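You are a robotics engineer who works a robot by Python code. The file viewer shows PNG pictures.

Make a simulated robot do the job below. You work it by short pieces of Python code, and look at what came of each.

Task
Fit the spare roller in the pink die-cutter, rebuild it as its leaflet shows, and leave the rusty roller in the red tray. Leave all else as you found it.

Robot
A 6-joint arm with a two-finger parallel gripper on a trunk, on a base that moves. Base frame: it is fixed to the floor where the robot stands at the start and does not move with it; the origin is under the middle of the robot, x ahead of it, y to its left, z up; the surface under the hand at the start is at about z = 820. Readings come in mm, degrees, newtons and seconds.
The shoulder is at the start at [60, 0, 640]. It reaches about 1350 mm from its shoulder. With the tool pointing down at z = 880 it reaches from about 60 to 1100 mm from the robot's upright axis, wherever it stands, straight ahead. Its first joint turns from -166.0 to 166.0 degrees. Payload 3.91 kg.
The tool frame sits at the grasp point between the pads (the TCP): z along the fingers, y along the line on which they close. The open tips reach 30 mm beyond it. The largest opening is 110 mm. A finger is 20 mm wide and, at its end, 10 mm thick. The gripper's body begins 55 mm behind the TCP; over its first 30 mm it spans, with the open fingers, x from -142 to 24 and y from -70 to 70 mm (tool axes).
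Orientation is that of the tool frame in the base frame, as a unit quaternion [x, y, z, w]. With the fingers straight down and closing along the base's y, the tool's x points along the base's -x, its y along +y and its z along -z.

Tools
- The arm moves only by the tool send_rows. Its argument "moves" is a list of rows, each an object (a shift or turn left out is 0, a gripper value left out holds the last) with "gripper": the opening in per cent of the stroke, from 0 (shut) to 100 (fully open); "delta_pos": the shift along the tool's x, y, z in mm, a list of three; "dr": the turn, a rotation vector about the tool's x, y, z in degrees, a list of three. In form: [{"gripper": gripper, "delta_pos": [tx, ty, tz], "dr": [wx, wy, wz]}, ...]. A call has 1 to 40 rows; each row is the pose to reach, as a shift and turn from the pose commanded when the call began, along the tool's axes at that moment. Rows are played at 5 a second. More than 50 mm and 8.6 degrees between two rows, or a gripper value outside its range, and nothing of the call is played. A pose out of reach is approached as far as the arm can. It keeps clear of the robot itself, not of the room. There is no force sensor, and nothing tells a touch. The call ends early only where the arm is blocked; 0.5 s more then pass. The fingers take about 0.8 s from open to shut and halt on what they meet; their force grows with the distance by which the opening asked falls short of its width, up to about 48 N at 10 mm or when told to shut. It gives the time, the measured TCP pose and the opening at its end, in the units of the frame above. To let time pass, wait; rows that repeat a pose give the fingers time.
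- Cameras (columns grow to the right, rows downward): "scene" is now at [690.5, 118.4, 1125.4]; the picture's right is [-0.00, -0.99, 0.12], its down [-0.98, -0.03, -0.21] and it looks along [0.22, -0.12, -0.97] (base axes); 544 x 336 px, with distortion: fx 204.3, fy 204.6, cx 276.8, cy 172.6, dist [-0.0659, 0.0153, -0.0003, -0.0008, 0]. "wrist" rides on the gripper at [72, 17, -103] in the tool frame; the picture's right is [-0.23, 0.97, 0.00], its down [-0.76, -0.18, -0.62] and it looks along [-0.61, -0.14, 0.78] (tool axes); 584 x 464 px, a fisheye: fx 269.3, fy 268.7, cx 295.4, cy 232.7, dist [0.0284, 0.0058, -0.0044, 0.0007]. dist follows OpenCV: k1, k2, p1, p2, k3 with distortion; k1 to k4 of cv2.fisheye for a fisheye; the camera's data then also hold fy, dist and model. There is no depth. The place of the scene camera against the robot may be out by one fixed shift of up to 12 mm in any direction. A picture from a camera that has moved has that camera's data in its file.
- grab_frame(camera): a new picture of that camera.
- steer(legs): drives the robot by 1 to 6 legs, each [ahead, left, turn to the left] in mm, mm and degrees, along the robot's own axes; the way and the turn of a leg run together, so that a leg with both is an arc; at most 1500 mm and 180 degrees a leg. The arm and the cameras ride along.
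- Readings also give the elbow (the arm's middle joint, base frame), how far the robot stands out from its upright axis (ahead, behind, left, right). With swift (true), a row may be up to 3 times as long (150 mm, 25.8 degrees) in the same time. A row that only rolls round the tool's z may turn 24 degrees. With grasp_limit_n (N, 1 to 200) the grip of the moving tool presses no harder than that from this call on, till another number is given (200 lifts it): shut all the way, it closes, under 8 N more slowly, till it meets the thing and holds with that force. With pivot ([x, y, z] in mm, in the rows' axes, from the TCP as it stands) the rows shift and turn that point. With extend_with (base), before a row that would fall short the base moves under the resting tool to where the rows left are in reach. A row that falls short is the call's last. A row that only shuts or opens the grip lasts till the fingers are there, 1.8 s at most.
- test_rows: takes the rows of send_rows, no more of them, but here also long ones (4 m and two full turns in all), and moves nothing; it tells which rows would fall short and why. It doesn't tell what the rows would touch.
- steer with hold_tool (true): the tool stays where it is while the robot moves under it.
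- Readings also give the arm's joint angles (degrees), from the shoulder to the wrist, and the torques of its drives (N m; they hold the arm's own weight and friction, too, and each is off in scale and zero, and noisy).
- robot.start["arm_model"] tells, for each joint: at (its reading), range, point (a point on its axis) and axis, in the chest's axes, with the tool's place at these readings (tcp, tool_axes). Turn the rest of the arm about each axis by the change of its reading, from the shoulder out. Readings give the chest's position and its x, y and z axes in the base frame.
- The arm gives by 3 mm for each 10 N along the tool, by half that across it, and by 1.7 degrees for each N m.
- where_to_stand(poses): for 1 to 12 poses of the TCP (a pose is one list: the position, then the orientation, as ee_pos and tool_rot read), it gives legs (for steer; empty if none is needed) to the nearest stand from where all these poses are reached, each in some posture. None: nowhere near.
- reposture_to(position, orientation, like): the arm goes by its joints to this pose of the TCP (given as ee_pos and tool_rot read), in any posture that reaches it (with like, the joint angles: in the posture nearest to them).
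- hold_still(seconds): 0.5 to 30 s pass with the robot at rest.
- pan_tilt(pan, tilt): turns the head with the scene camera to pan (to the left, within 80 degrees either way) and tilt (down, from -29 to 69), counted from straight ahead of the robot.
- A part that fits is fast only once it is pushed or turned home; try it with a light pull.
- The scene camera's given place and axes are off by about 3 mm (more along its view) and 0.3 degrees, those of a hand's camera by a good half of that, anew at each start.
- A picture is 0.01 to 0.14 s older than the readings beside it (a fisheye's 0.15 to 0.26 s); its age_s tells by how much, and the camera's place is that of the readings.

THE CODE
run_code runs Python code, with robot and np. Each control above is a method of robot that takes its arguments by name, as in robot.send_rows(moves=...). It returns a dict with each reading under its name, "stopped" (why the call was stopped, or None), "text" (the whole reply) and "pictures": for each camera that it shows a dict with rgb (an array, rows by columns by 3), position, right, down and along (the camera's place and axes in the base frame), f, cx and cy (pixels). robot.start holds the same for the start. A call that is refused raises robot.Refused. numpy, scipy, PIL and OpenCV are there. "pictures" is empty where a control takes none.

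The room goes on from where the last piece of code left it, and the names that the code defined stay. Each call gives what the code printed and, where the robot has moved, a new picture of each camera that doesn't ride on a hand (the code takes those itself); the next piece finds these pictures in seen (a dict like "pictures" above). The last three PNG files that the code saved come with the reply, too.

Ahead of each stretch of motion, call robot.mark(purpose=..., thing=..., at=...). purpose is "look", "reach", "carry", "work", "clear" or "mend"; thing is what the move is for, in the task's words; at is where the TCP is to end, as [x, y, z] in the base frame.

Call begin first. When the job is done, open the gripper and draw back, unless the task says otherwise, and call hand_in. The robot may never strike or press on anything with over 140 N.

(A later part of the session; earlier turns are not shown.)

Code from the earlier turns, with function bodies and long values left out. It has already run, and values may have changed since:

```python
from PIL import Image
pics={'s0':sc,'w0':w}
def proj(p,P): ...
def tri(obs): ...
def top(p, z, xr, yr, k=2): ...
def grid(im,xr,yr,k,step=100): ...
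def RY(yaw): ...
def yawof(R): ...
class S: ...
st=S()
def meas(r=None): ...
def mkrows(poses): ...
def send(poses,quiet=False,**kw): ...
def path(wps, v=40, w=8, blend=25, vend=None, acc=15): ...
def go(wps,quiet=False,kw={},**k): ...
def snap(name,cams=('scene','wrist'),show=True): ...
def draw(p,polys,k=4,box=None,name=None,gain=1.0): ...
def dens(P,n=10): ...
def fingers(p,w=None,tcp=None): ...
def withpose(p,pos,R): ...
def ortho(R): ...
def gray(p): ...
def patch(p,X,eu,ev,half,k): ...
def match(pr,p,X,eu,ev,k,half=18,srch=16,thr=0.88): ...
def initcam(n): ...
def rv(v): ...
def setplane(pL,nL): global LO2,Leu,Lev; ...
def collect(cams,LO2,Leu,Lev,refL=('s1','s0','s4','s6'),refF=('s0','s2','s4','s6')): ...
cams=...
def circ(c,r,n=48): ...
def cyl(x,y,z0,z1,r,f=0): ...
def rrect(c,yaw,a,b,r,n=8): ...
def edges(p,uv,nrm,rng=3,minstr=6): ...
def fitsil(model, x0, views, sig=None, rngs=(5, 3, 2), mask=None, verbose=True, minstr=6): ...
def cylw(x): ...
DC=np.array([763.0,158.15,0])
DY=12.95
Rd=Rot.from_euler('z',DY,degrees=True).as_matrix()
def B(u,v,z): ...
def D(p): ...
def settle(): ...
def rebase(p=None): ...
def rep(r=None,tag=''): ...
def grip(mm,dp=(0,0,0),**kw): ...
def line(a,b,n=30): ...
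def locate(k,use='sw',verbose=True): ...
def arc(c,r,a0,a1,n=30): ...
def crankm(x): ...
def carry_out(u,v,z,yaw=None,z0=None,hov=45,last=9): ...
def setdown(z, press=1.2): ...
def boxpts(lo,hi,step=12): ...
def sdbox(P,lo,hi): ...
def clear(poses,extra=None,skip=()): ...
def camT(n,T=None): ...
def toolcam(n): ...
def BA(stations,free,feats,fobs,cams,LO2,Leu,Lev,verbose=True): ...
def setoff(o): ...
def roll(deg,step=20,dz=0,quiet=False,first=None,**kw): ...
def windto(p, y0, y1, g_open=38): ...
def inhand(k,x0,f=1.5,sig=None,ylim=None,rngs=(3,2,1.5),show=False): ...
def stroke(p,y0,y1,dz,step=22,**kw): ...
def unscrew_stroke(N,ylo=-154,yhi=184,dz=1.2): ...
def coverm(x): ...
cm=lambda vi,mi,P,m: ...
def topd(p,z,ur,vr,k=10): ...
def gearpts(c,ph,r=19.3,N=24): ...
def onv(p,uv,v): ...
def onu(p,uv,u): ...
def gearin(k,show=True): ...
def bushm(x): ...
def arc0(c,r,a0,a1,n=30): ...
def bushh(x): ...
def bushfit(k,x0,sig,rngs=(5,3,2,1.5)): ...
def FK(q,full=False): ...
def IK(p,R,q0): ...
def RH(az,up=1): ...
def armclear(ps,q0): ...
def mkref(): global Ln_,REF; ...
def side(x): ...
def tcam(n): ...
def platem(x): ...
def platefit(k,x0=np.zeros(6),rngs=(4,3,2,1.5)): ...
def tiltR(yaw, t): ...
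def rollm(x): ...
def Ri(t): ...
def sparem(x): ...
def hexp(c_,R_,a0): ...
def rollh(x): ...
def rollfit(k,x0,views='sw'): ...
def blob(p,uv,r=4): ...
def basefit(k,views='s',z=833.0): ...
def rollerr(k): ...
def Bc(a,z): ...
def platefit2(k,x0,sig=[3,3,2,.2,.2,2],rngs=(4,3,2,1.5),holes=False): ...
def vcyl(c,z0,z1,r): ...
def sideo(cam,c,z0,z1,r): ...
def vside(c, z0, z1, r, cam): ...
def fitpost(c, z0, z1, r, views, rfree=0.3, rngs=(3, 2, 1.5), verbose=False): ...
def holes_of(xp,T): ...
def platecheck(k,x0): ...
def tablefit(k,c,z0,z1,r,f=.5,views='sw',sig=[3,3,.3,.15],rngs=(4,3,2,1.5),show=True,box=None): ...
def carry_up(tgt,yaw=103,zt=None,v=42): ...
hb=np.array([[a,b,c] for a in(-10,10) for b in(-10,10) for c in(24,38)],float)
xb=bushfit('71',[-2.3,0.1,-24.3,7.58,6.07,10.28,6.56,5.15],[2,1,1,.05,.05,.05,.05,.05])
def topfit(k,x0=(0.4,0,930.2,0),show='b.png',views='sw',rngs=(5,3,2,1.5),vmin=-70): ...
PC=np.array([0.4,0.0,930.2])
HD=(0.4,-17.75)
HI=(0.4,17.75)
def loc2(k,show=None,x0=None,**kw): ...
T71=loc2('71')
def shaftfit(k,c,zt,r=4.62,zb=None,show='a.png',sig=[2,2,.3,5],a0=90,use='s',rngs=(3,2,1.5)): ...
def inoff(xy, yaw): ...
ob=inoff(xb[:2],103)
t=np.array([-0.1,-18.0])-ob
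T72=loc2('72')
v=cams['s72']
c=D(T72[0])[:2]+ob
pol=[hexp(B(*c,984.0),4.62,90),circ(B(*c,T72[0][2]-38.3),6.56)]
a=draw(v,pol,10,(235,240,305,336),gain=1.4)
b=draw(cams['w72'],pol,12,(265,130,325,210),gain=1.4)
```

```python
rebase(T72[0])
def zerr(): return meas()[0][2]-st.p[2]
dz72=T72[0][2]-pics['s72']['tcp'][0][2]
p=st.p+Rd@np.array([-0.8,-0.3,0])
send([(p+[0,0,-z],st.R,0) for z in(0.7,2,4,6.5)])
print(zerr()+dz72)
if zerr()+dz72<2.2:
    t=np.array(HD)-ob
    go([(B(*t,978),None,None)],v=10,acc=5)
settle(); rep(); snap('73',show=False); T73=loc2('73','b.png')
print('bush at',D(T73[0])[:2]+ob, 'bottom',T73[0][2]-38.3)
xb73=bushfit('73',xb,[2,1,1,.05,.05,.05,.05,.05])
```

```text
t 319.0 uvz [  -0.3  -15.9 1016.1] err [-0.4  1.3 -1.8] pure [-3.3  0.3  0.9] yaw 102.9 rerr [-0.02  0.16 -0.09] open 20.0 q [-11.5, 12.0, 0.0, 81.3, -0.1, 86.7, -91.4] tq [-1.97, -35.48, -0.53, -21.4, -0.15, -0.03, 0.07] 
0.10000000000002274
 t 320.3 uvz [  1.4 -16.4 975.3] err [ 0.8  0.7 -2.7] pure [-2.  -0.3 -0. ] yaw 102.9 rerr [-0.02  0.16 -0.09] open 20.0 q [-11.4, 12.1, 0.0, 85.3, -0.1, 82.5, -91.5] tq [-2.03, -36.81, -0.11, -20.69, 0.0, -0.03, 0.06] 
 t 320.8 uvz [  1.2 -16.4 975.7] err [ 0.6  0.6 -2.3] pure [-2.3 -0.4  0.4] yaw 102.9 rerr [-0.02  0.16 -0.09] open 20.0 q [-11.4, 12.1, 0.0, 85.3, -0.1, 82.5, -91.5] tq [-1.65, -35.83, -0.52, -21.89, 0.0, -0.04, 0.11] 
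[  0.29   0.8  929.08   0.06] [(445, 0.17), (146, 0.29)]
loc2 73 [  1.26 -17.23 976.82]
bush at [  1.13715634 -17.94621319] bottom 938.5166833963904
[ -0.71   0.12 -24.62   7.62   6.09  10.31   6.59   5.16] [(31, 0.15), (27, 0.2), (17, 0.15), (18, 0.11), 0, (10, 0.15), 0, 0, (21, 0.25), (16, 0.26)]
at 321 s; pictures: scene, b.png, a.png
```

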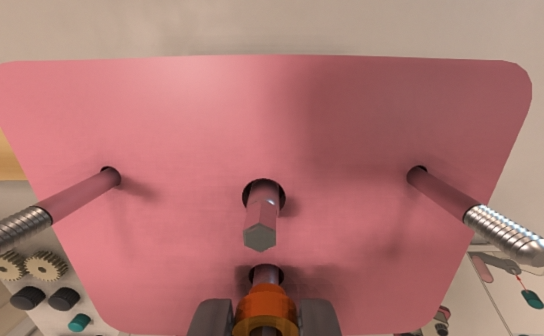

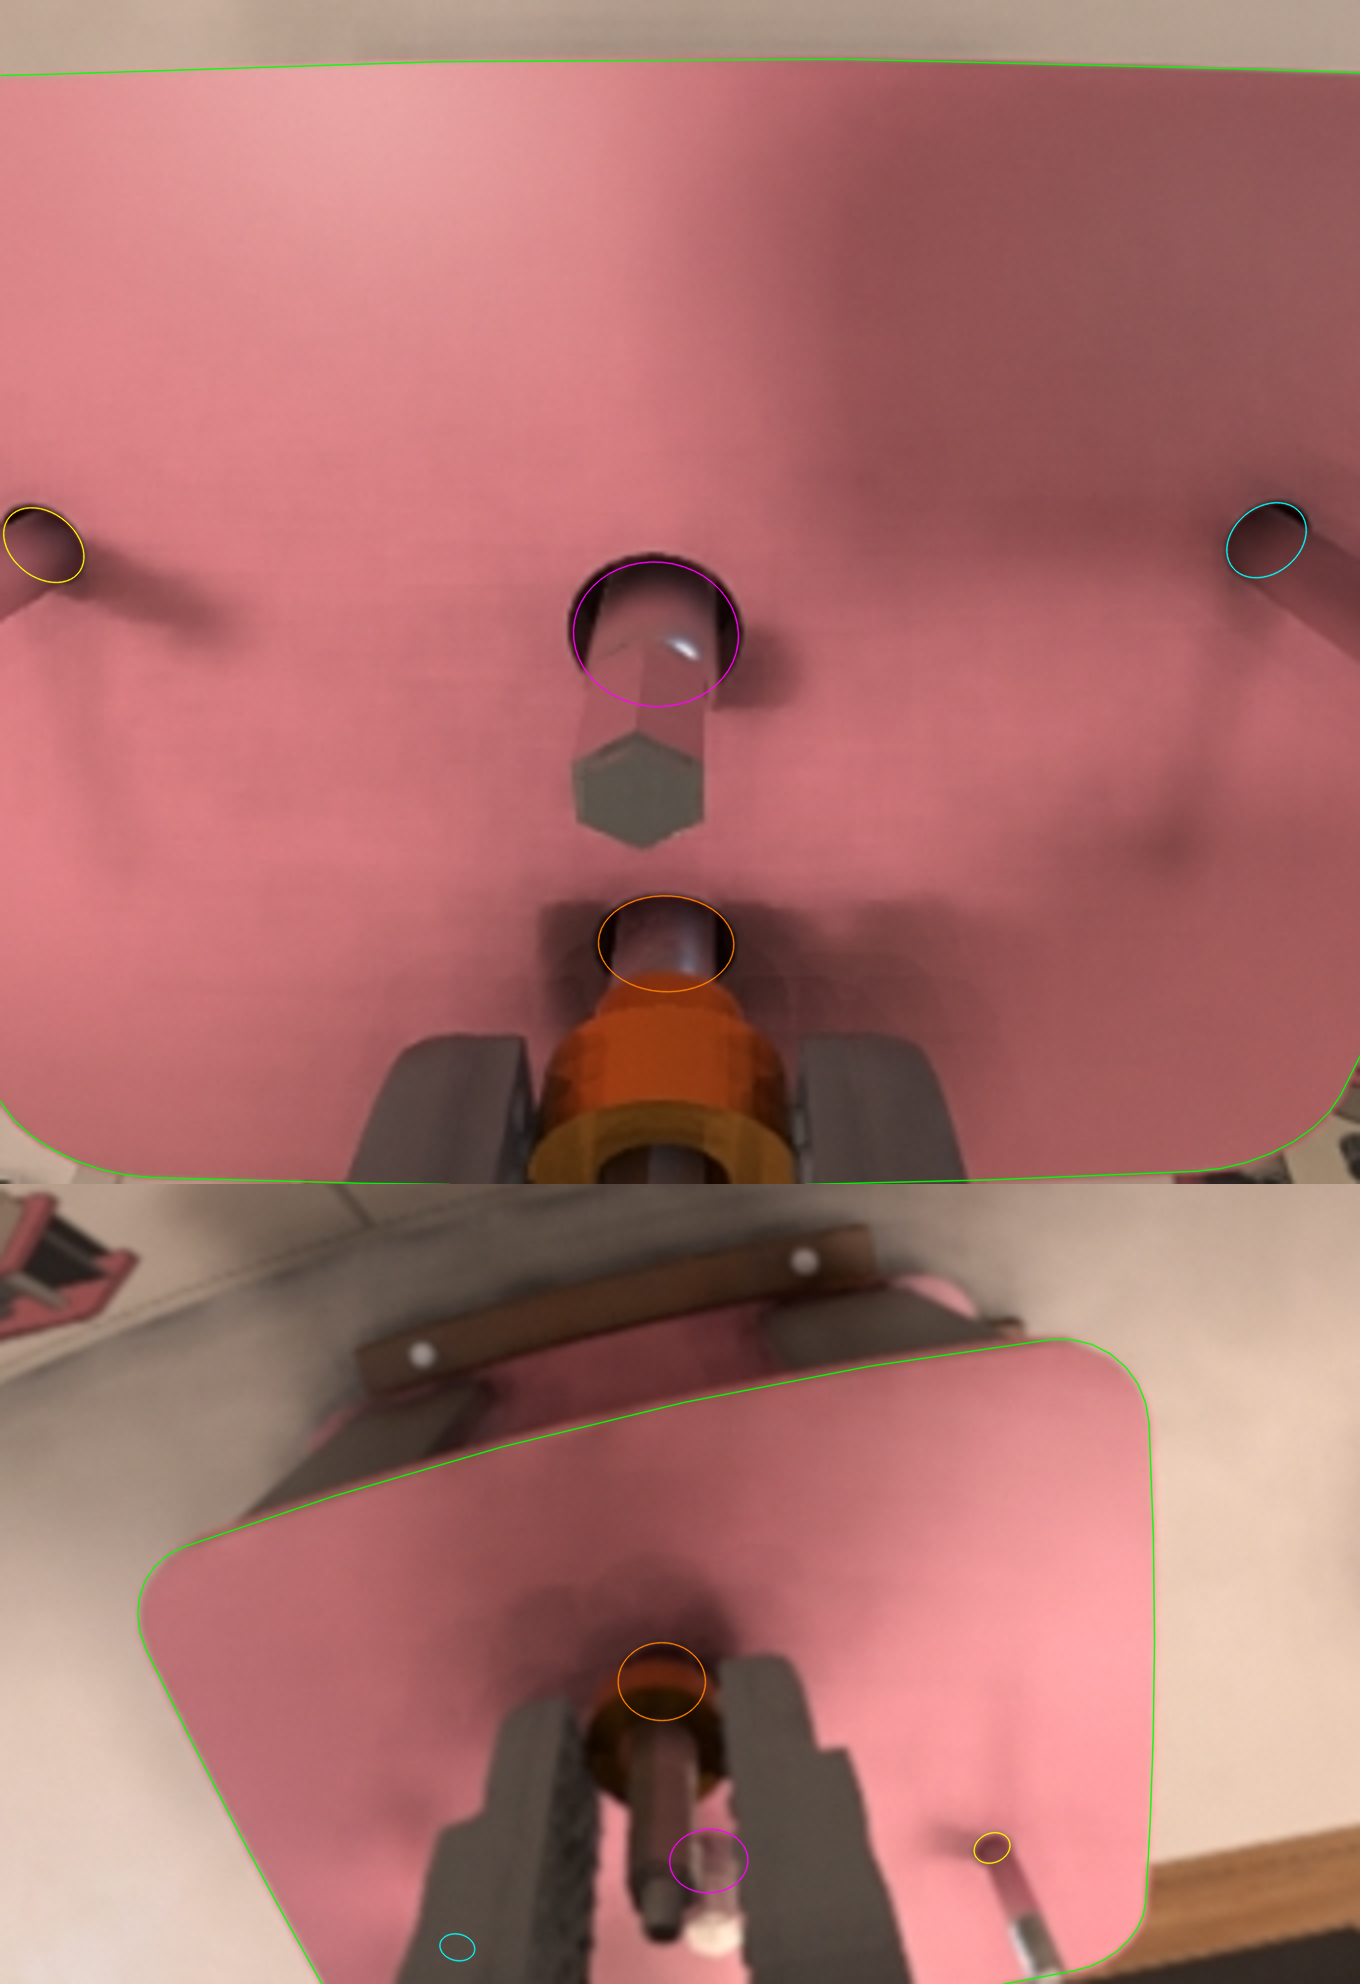

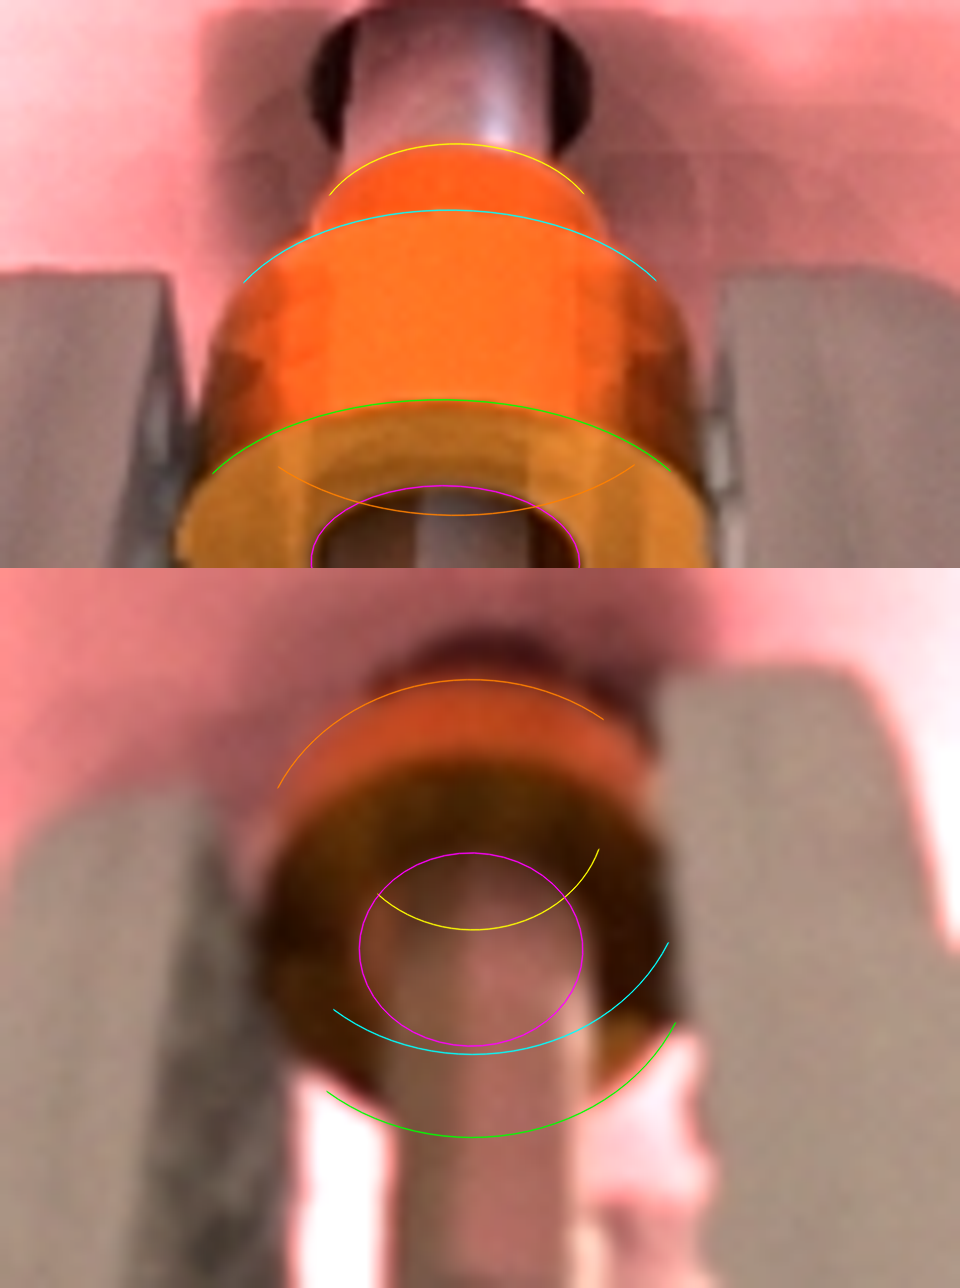

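```python
rebase(T73[0]); dzr=T73[0][2]-pics['s73']['tcp'][0][2]
p=st.p+Rd@np.array([-0.7,0.15,0])
send([(p+[0,0,-z],st.R,0) for z in(0.3,1.5,3,5)])
print(zerr()+dzr)
if zerr()+dzr<2.0:
    p=st.p.copy(); send([(p+[0,0,-z],st.R,0) for z in(2,4,6,8,9.5,10.5)])
print(zerr()+dzr)
settle(); rep(); snap('74',show=False); T74=loc2('74',None)
print('bush at',D(T74[0])[:2]+ob, 'bottom',T74[0][2]-38.3)
xb74=bushfit('74',xb,[2,1,1,.05,.05,.05,.05,.05])
```

```text
t 321.9 uvz [  1.8 -16.9 972.5] err [1.2 0.2 0.7] pure [-0.9 -1.   2.2] yaw 102.9 rerr [-0.02  0.16 -0.09] open 20.0 q [-11.5, 12.0, 0.0, 85.9, -0.1, 82.0, -91.5] tq [-1.91, -36.6, -0.53, -20.88, 0.03, -0.05, -0.03] 
1.7999999999999545
 t 323.3 uvz [  0.6 -15.5 966.7] err [0.1 1.6 5.4] pure [-2.1  0.4  6.9] yaw 103.1 rerr [-0.02  0.16  0.07] open 20.0 q [-11.4, 12.3, 0.0, 86.2, 0.0, 81.6, -91.5] tq [0.23, -26.39, -0.43, -15.81, -0.42, -0.61, 0.0] 
6.5
 t 323.8 uvz [  0.8 -15.6 966.4] err [0.3 1.4 5.1] pure [-1.9  0.3  6.6] yaw 102.9 rerr [ 0.03  0.41 -0.09] open 20.0 q [-11.4, 12.3, 0.0, 86.2, 0.1, 81.6, -91.5] tq [0.79, -26.62, -0.68, -14.91, -0.59, -0.88, 0.0] 
[  0.09   0.83 929.45  -0.07] [(332, 0.12), (138, 0.15)]
loc2 74 [  1.13 -16.46 967.15]
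bush at [  1.00715634 -17.17621319] bottom 928.8495615814102
[ -0.33   0.01 -24.55   7.59   6.08  10.28   6.58   5.15] [(6, 0.9), (28, 0.17), (4, 0.91), (20, 0.17), 0, (11, 0.32), 0, 0, (17, 0.44), (16, 0.2)]
at 324 s; pictures: scene, a.png
```

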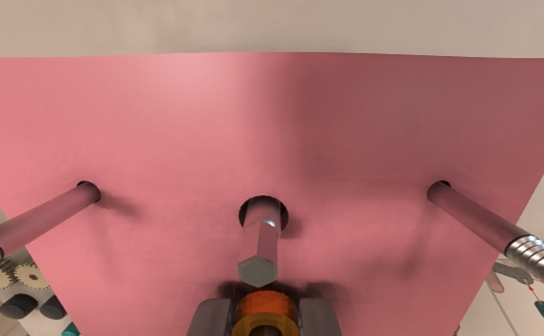

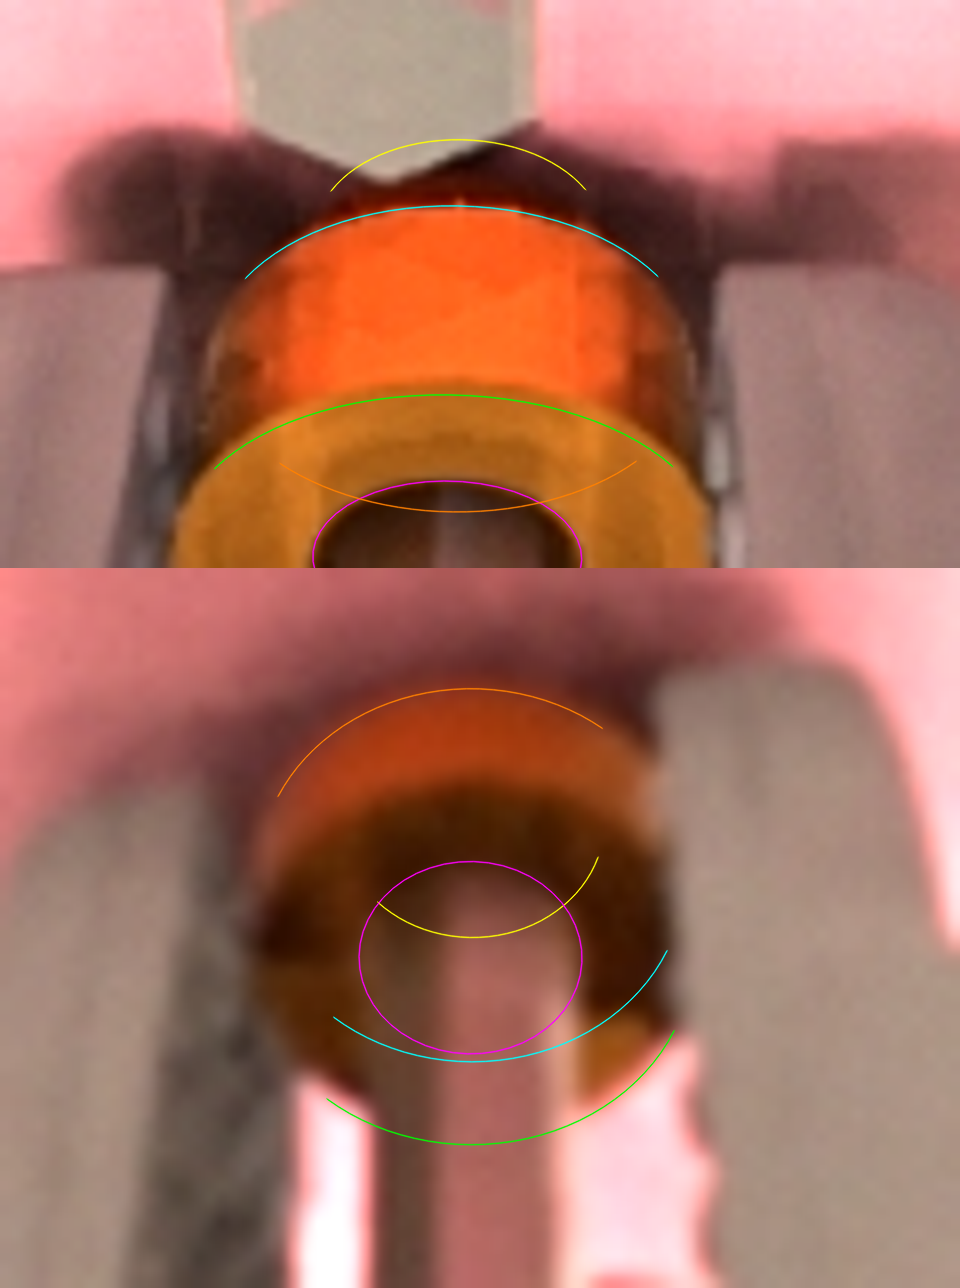

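```python
p=st.p+Rd@np.array([-0.6,-0.9,0])
send([(st.p+[0,0,4.0],st.R,0),(p+[0,0,4.6],st.R,0),(p+[0,0,4.0],st.R,0),(p+[0,0,2.5],st.R,0),(p+[0,0,1.0],st.R,0)])
print(zerr()+dzr)
settle(); rep(); snap('75',show=False); T75=loc2('75',None)
print('bush at',D(T75[0])[:2]+ob, 'bottom',T75[0][2]-38.3)
xb75=bushfit('75',xb,[2,1,1,.05,.05,.05,.05,.05])
```

```text
t 325.1 uvz [  0.1 -15.6 966.2] err [0.2 2.4 3.9] pure [-2.   1.2  5.4] yaw 103.0 rerr [ 0.02 -0.16 -0.02] open 20.0 q [-11.3, 12.1, 0.0, 86.4, 0.1, 81.2, -91.7] tq [-0.68, -29.41, -0.91, -14.36, -0.3, 0.87, 0.11] 
5.0
 t 325.6 uvz [  0.  -15.6 966.2] err [0.1 2.4 3.9] pure [-2.1  1.2  5.4] yaw 103.0 rerr [ 0.02 -0.16 -0.02] open 20.0 q [-11.4, 12.0, 0.0, 86.5, 0.0, 81.2, -91.6] tq [0.32, -29.17, -0.52, -16.1, -0.57, 0.44, 0.12] 
[  0.07   1.02 929.26  -0.03] [(312, 0.13), (135, 0.29)]
loc2 75 [  0.34 -16.57 967.14]
bush at [  0.21715634 -17.28621319] bottom 928.8404083683901
[ -0.21  -0.05 -24.4    7.59   6.09  10.29   6.58   5.13] [(12, 1.02), (28, 0.27), (9, 0.34), (18, 0.11), 0, (10, 0.5), 0, 0, (18, 0.61), (16, 0.23)]
at 326 s; pictures: scene, a.png
```

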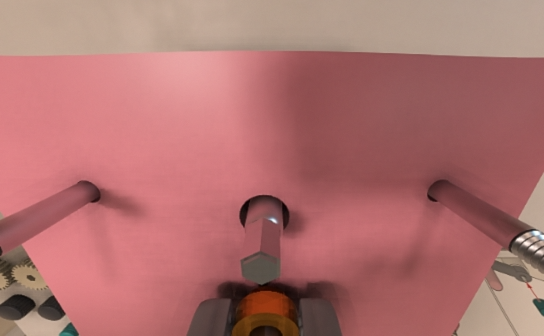

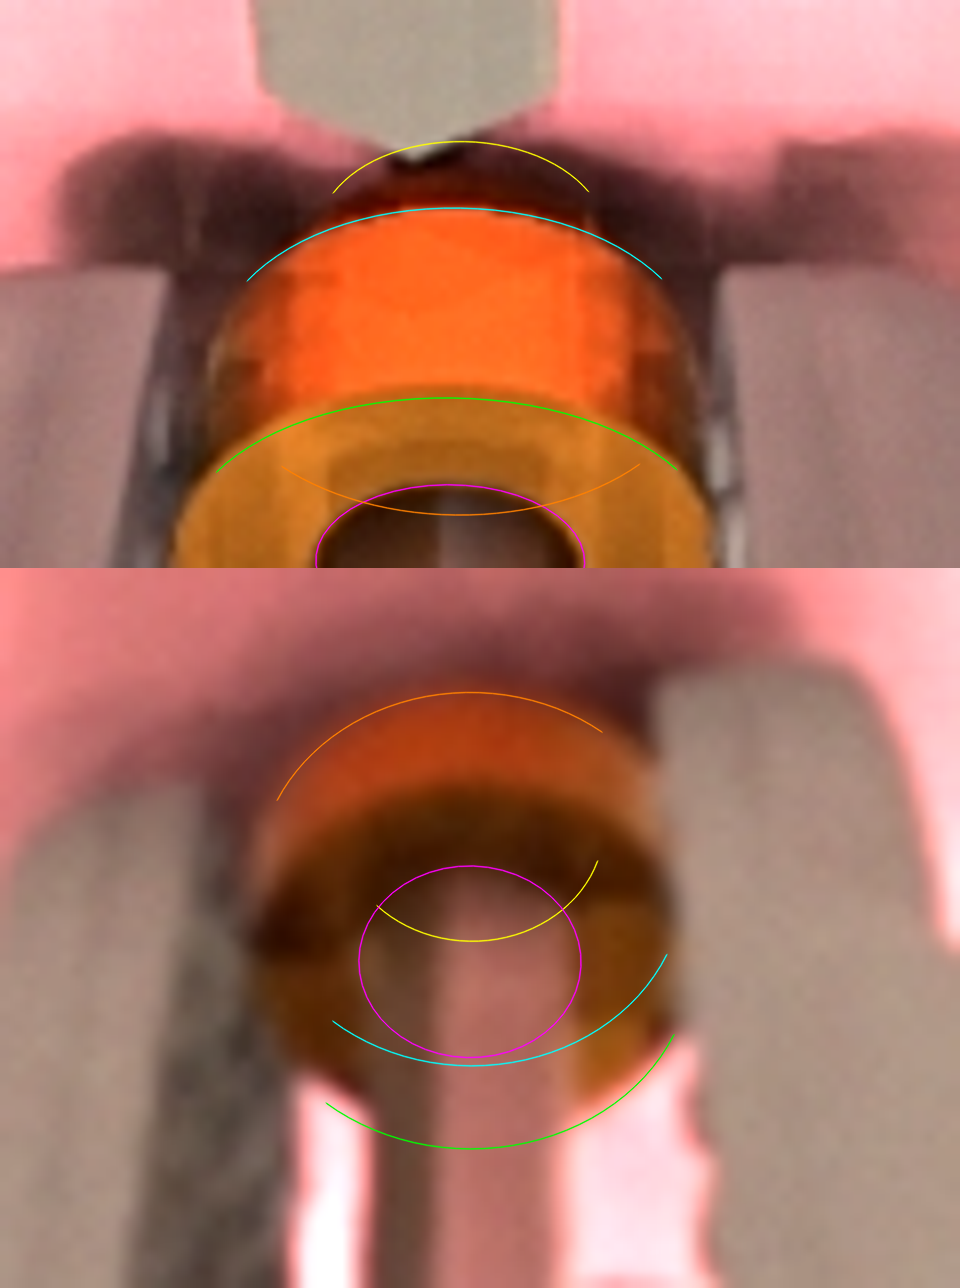

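```python
ims=[np.hstack([draw(pics['s'+k],[],7,(215,240,315,336),gain=1.6) for k in('73','75')]),np.hstack([draw(pics['w'+k],[],10,(260,155,330,225),gain=1.6) for k in('73','75')])]
Image.fromarray(np.vstack(ims)).save('b.png')
def bushT(x):
    c=np.array([x[0],x[1],x[2]-3.8]); Rr=rv([x[4],x[3],0]); f=lambda P:c+P@Rr.T
    return [(f(arc0((0,0,3.8),10.29,-70,70)),'curve'),(f(arc0((0,0,-3.8),10.29,-55,55)),'curve'),(f(arc0((0,0,-9.9),6.57,-60,60)),'curve'),(f(arc0((0,0,3.8),5.16,-80,80)),'curve'),(f(arc0((0,0,-3.8),10.29,130,230)),'curve'),(f(arc0((0,0,3.8),10.29,130,230)),'curve')]
def bushfitT(k,x0,rngs=(3,2,1.5),name='a.png'):
    tv=[toolcam('s'+k),toolcam('w'+k)]
    x=fitsil(bushT,x0,tv,sig=[2,.5,1.5,6,.5],rngs=rngs,minstr=2.5,mask=lambda vi,mi,P,m:np.full(len(P),(mi in(0,1,3)) if vi==0 else (mi in(4,5))))
    pol=[m[0] for m in bushT(x)]
    a=draw(tv[0],pol,8,(210,265,330,336),gain=1.6); b=draw(tv[1],pol,12,(255,160,335,220),gain=1.6); Image.fromarray(np.vstack([a,b])).save(name)
    return x
bushfitT('73',[-.7,.1,-24.6,0,0]); bushfitT('74',[-.3,.1,-24.6,4,0]); bushfitT('75',[-.3,.1,-24.6,4,0])
```

```text
[ -0.64   0.15 -24.59  -0.04   0.15] [(37, 0.17), (27, 0.22), 0, (18, 0.13), 0, 0, 0, 0, 0, 0, (16, 0.3), (16, 0.16)]
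[ -0.54   0.05 -24.05   5.88   0.28] [(38, 0.14), (29, 0.13), 0, (19, 0.21), 0, 0, 0, 0, 0, 0, (16, 0.35), (16, 0.17)]
[ -0.47   0.07 -23.93   5.54   0.13] [(38, 0.09), (29, 0.11), 0, (19, 0.24), 0, 0, 0, 0, 0, 0, (16, 0.3), (16, 0.09)]
at 326 s; pictures: b.png, a.png
```

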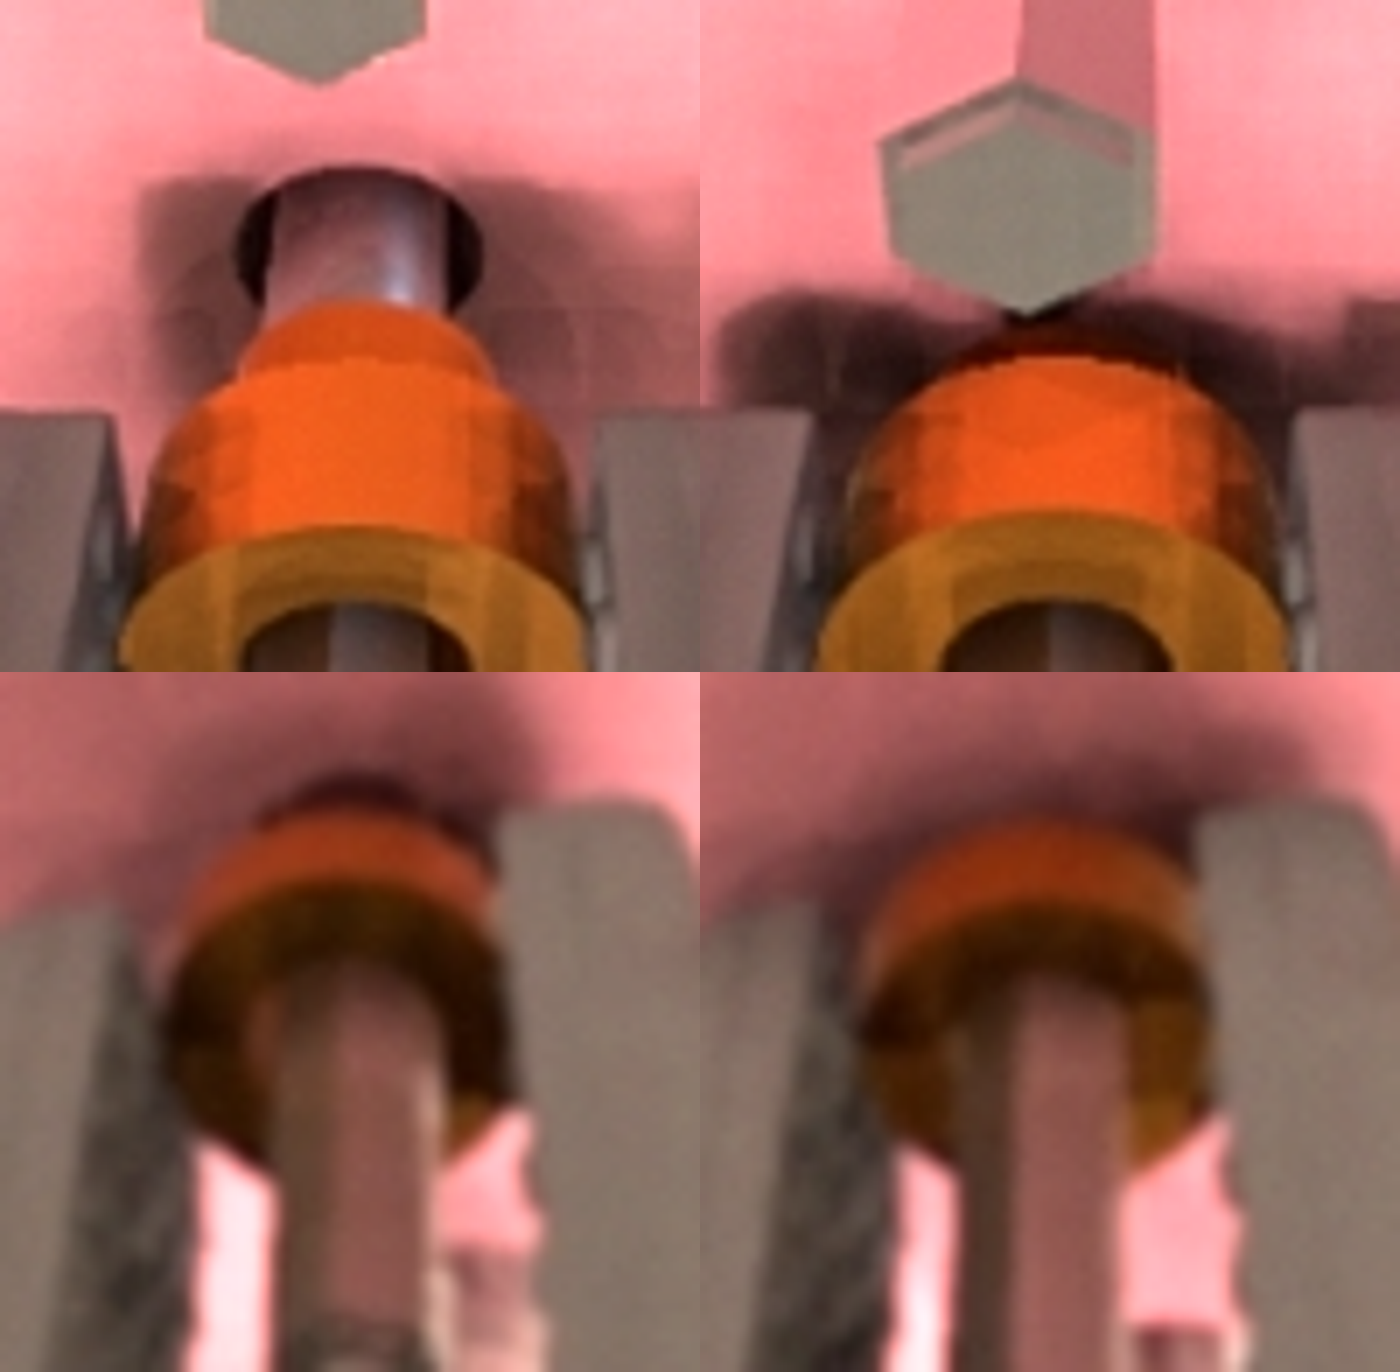

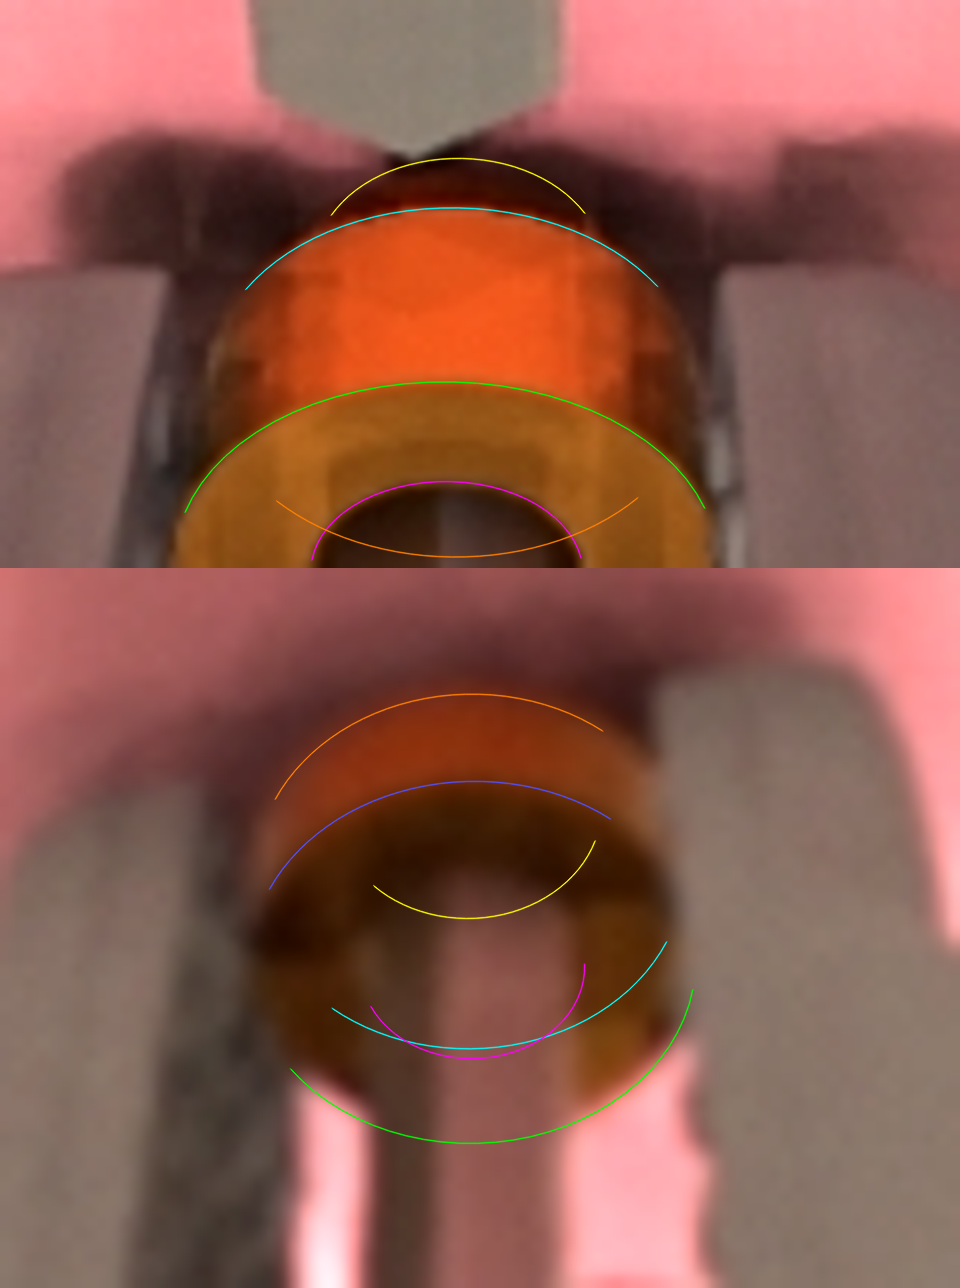

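```python
robot.mark(purpose='mend',thing='brass bush',at=list(B(0.4,-17.0,966)))
p=st.p+Rd@np.array([0.2,0.8,4.3])
send([(p,st.R,0),(p,st.R,30/1.1)])
settle(); rep(); snap('76',show=False); T76=loc2('76',None)
def seated(k,c,zt=937.8,name='a.png'):
    pol=[circ(B(*c,zt),10.29),circ(B(*c,zt-7.6),10.29),circ(B(*c,zt),5.15)]
    ims=[]
    for v,kk in((cams['s'+k],8),(cams['w'+k],8)):
        uv=proj(v,B(*c,zt-3)); x0=int(np.clip(uv[0]-50,0,440)); y0=int(np.clip(uv[1]-45,0,v['rgb'].shape[0]-90))
        ims.append(draw(v,pol,kk,(x0,y0,x0+100,y0+90),gain=1.5))
    Image.fromarray(np.hstack(ims)).save(name)
seated('76',HD)
```

```text
t 326.4 uvz [  0.3 -15.4 965.8] err [ 0.1  1.8 -0.8] pure [-2.1  0.6  0.7] yaw 102.8 rerr [-0.11  0.23 -0.18] open 29.9 q [-11.4, 12.1, 0.0, 86.4, 0.0, 81.4, -91.5] tq [-1.64, -35.95, -0.28, -20.62, -0.11, -0.06, 0.04] 
 t 326.9 uvz [  0.2 -15.2 965.8] err [ 0.   2.  -0.8] pure [-2.1  0.8  0.7] yaw 102.8 rerr [-0.02  0.16 -0.18] open 29.9 q [-11.4, 12.1, 0.0, 86.4, 0.0, 81.4, -91.5] tq [-1.44, -35.86, -0.37, -20.82, 0.0, 0.04, -0.04] 
[ -0.15   1.1  929.17  -0.19] [(312, 0.12), (135, 0.23)]
loc2 76 [  0.76 -16.28 966.83]
at 327 s; pictures: scene, a.png
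```

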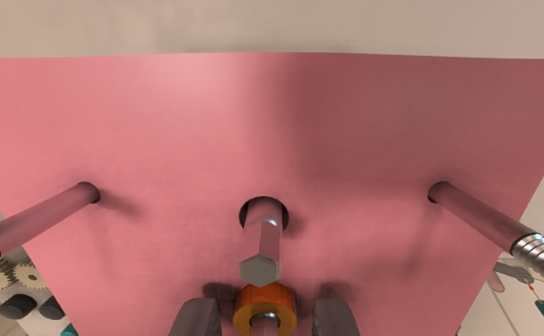

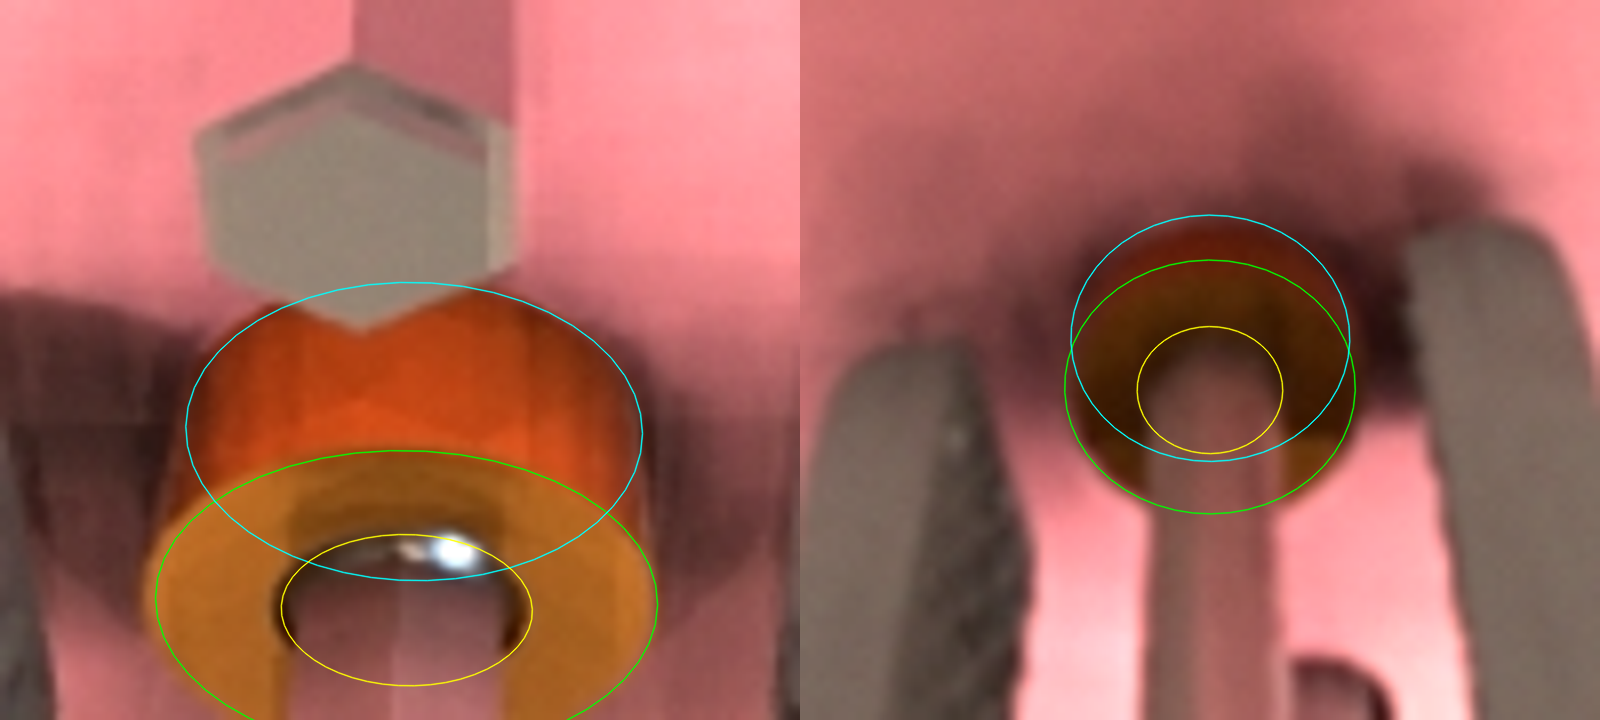

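```python
xb2=tablefit('70',(-305.3,-80),826.4,834,10.28,views='w',sig=[3,3,.05,.1],show=False)
a=topd(cams['w70'],830.6,(-335,-235),(-210,-60),9)
b=topd(cams['s70'],830.6,(-335,-235),(-210,-60),9)
Image.fromarray(np.vstack([a,b])).save('b.png')
def back_to(tgt,yaw=13,g=32,zt=1040,hover=14,v=42,g0=None):
    p=D(st.p); t=D(tgt); y0=yawof(st.R)
    wps=[(B(p[0],p[1],zt),None,g0),(B(-170,-35,zt-5),(y0+yaw)/2,g)]
    if t[1]<-150: wps.append((B(-268,-110,985),yaw,g))
    wps+=[(B(t[0],t[1],t[2]+hover+50),yaw,g),(B(t[0],t[1],t[2]+hover),yaw,g)]
    return path(wps,v=v,w=8,blend=25,vend=10,acc=14)
bI=B(xb2[0],xb2[1],858)
setoff((0,0,0))
print(Rd.T@st.off)
ps=back_to(bI,zt=1052); print(len(ps),clear(ps[2:]),armclear(ps,st.r['joint angles']))
print([D(p[0]).round(0) for p in ps[:6]])
```

```text
[-305.88  -80.08    0.     10.32] [(61, 0.11)]
[0. 0. 0.]
18 [(('fing', 'shaft'), 20), (('fing', 'table'), 21), (('fing', 'block'), 44), (('head', 'block'), 56), (('fing', 'rodF'), 59), (('fing', 'rodN'), 59)] ({}, array([-11., -16.,   0.,  79.,  -0.,  70., -92.]), array([ -2.,  12.,   0., 125.,   0.,  89., -11.]))
[array([  2., -16., 978.]), array([   2.,  -16., 1005.]), array([   0.,  -16., 1041.]), array([ -21.,  -19., 1051.]), array([ -50.,  -22., 1050.]), array([ -79.,  -25., 1050.])]
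at 327 s; pictures: b.png
```

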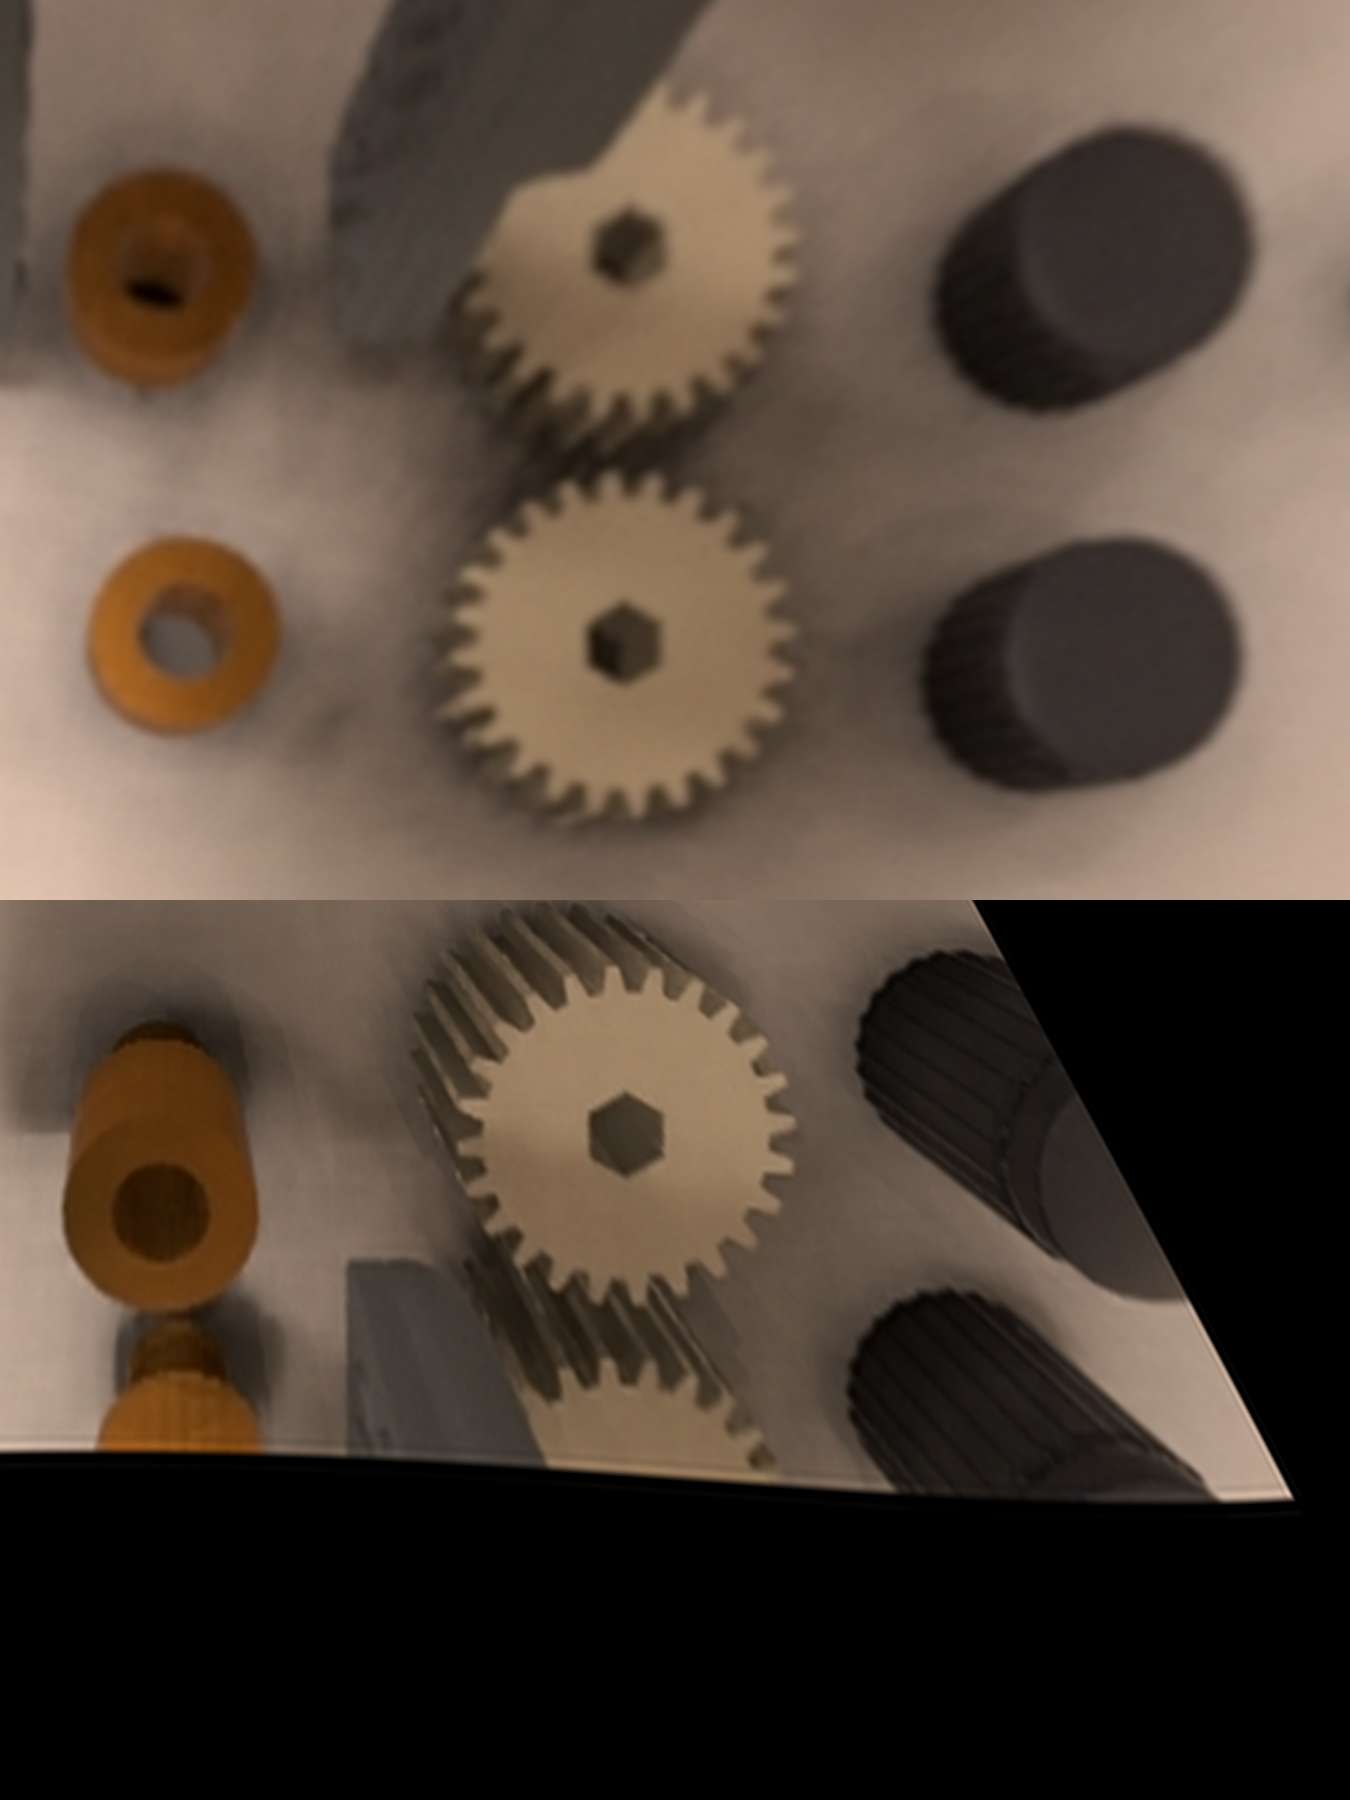

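```python
setoff((-2.8,0.5,0.2))
robot.mark(purpose='reach',thing='brass bush',at=list(bI))
ps=back_to(bI,zt=1052,hover=0); send(ps)
e=D(meas()[0])-D(bI); print(e)
if np.abs(e[0])>3 or abs(e[1])>3 or abs(e[2])>1.2:
    rebase(); go([(bI,None,None)],v=4,acc=4)
send([(st.p,st.R,0)],grasp_limit_n=30)
setoff((-2.8,0.5,1.0))
robot.mark(purpose='carry',thing='brass bush',at=list(B(0.4,17.75,962)))
p=D(st.p)
wps=[(B(p[0],p[1],p[2]+55),None,None),(B(-170,10,1005),58,None),(B(-45,45,1015),100,None),(B(0.4,19,1004),103,None),(B(0.4,17.75,992),103,None)]
ps=path(wps,v=42,w=8,blend=25,vend=8,acc=12)
print(len(ps),clear(ps[2:-2],extra=hb),armclear(ps,st.r['joint angles']))
```

```text
t 331.4 uvz [-309.   -79.9  858.9] err [-3.1  0.1  0.9] pure [-5.9  0.6  1.1] yaw 13.1 rerr [0.11 0.01 0.1 ] open 32.2 q [-1.4, -14.8, 0.0, 126.5, 0.1, 68.2, -11.7] tq [-1.34, -9.23, -0.27, -20.38, -0.07, -0.16, -0.03] 
[-3.09  0.14  0.9 ]
 t 331.9 uvz [-304.4  -79.5  858.8] err [1.5 0.6 0.8] pure [-4.4  1.3  1.9] yaw 13.1 rerr [0.11 0.01 0.1 ] open 32.2 q [-1.7, -14.3, 0.0, 126.2, 0.1, 68.0, -11.4] tq [-1.88, -10.06, -0.24, -20.79, -0.01, -0.08, 0.02] 
 t 333.0 uvz [-304.2  -79.2  858.7] err [1.7 0.9 0.7] pure [-4.2  1.5  1.8] yaw 13.1 rerr [0.1  0.13 0.1 ] open 20.0 q [-1.6, -14.2, 0.0, 126.1, 0.1, 68.1, -11.5] tq [-2.02, -9.06, -0.27, -20.48, -0.17, -0.02, 0.03] 
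18 [(('held', 'rodN'), 12), (('fing', 'rodN'), 18), (('held', 'spare'), 19), (('fing', 'shaft'), 27), (('held', 'shaft'), 27), (('fing', 'spare'), 27)] ({}, array([-16., -15.,   0.,  83.,  -0.,  69., -89.]), array([ -2.,  12.,   0., 125.,   0.,  85., -11.]))
at 333 s; pictures: scene
```

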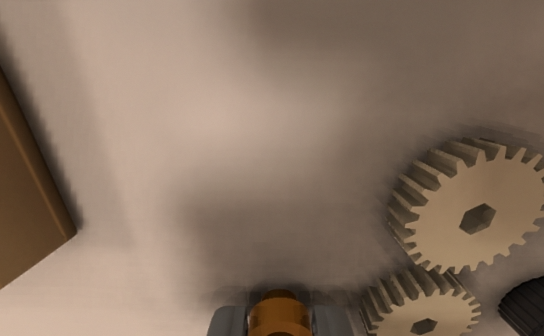

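```python
wps=[(B(p[0],p[1],p[2]+55),None,None),(B(-170,0,1012),58,None),(B(-45,25,1026),100,None),(B(0.4,18.5,1016),103,None),(B(0.4,18.5,991.5),103,None)]
ps=path(wps,v=42,w=8,blend=20,vend=8,acc=12)
print(len(ps),clear(ps[2:-2],extra=hb))
send(ps); settle(); rep(); snap('77',show=False); T77=loc2('77','b.png')
xb=bushfit('77',[-1,0.1,-25,7.6,6.09,10.29,6.57,5.15],[2,1,1,.05,.05,.05,.05,.05]); xbT=bushfitT('77',[xb[0],xb[1],xb[2],0,0])
ob=inoff(xbT[:2],103); print('bush at',D(T77[0])[:2]+ob,'bottom',T77[0][2]+xbT[2]-13.7)
v=cams['s77']
pol=[hexp(B(*HI,948.5),3.7,90),hexp(B(*HI,947.7),4.62,90),circ(B(*HI,930.2),6.8),circ(B(*HI,930.2),5)]
draw(v,pol,12,(230,220,310,300),'c.png',gain=1.3);
```

```text
18 [(('held', 'rodN'), 21), (('fing', 'shaft'), 22), (('held', 'shaft'), 22), (('held', 'spare'), 26), (('fing', 'rodN'), 29), (('fing', 'spare'), 34)]
 t 337.8 uvz [  2.6  19.9 991.5] err [2.2 1.4 0. ] pure [-0.6  1.9  1. ] yaw 102.9 rerr [ 0.3   0.2  -0.09] open 20.0 q [-14.1, 12.1, 0.0, 83.8, 0.3, 84.1, -88.9] tq [-1.33, -36.2, 0.16, -20.6, 0.2, -0.03, 0.01] 
 t 338.3 uvz [  2.7  19.8 991.3] err [ 2.3  1.3 -0.2] pure [-0.5  1.8  0.8] yaw 102.9 rerr [ 0.3   0.2  -0.09] open 20.0 q [-14.1, 12.1, 0.0, 83.8, 0.3, 84.1, -88.9] tq [-1.93, -36.18, -0.47, -21.15, -0.04, 0.07, -0.02] 
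[  1.52   1.27 929.5   -0.22] [(294, 0.14), (299, 0.35)]
loc2 77 [  1.59  18.58 992.  ]
[ -0.4    0.13 -24.61   7.61   6.1   10.29   6.58   5.16] [(31, 0.15), (24, 0.12), (17, 0.13), (20, 0.22), 0, (17, 0.16), 0, 0, (27, 0.37), (16, 0.22)]
[ -0.32   0.12 -24.53   0.16   0.  ] [(35, 0.15), (24, 0.17), 0, (19, 0.2), 0, 0, 0, 0, 0, 0, (16, 0.11), (14, 0.14)]
bush at [ 1.47173867 18.26347138] bottom 953.7720830877926
at 338 s; pictures: scene, b.png, a.png, c.png
```

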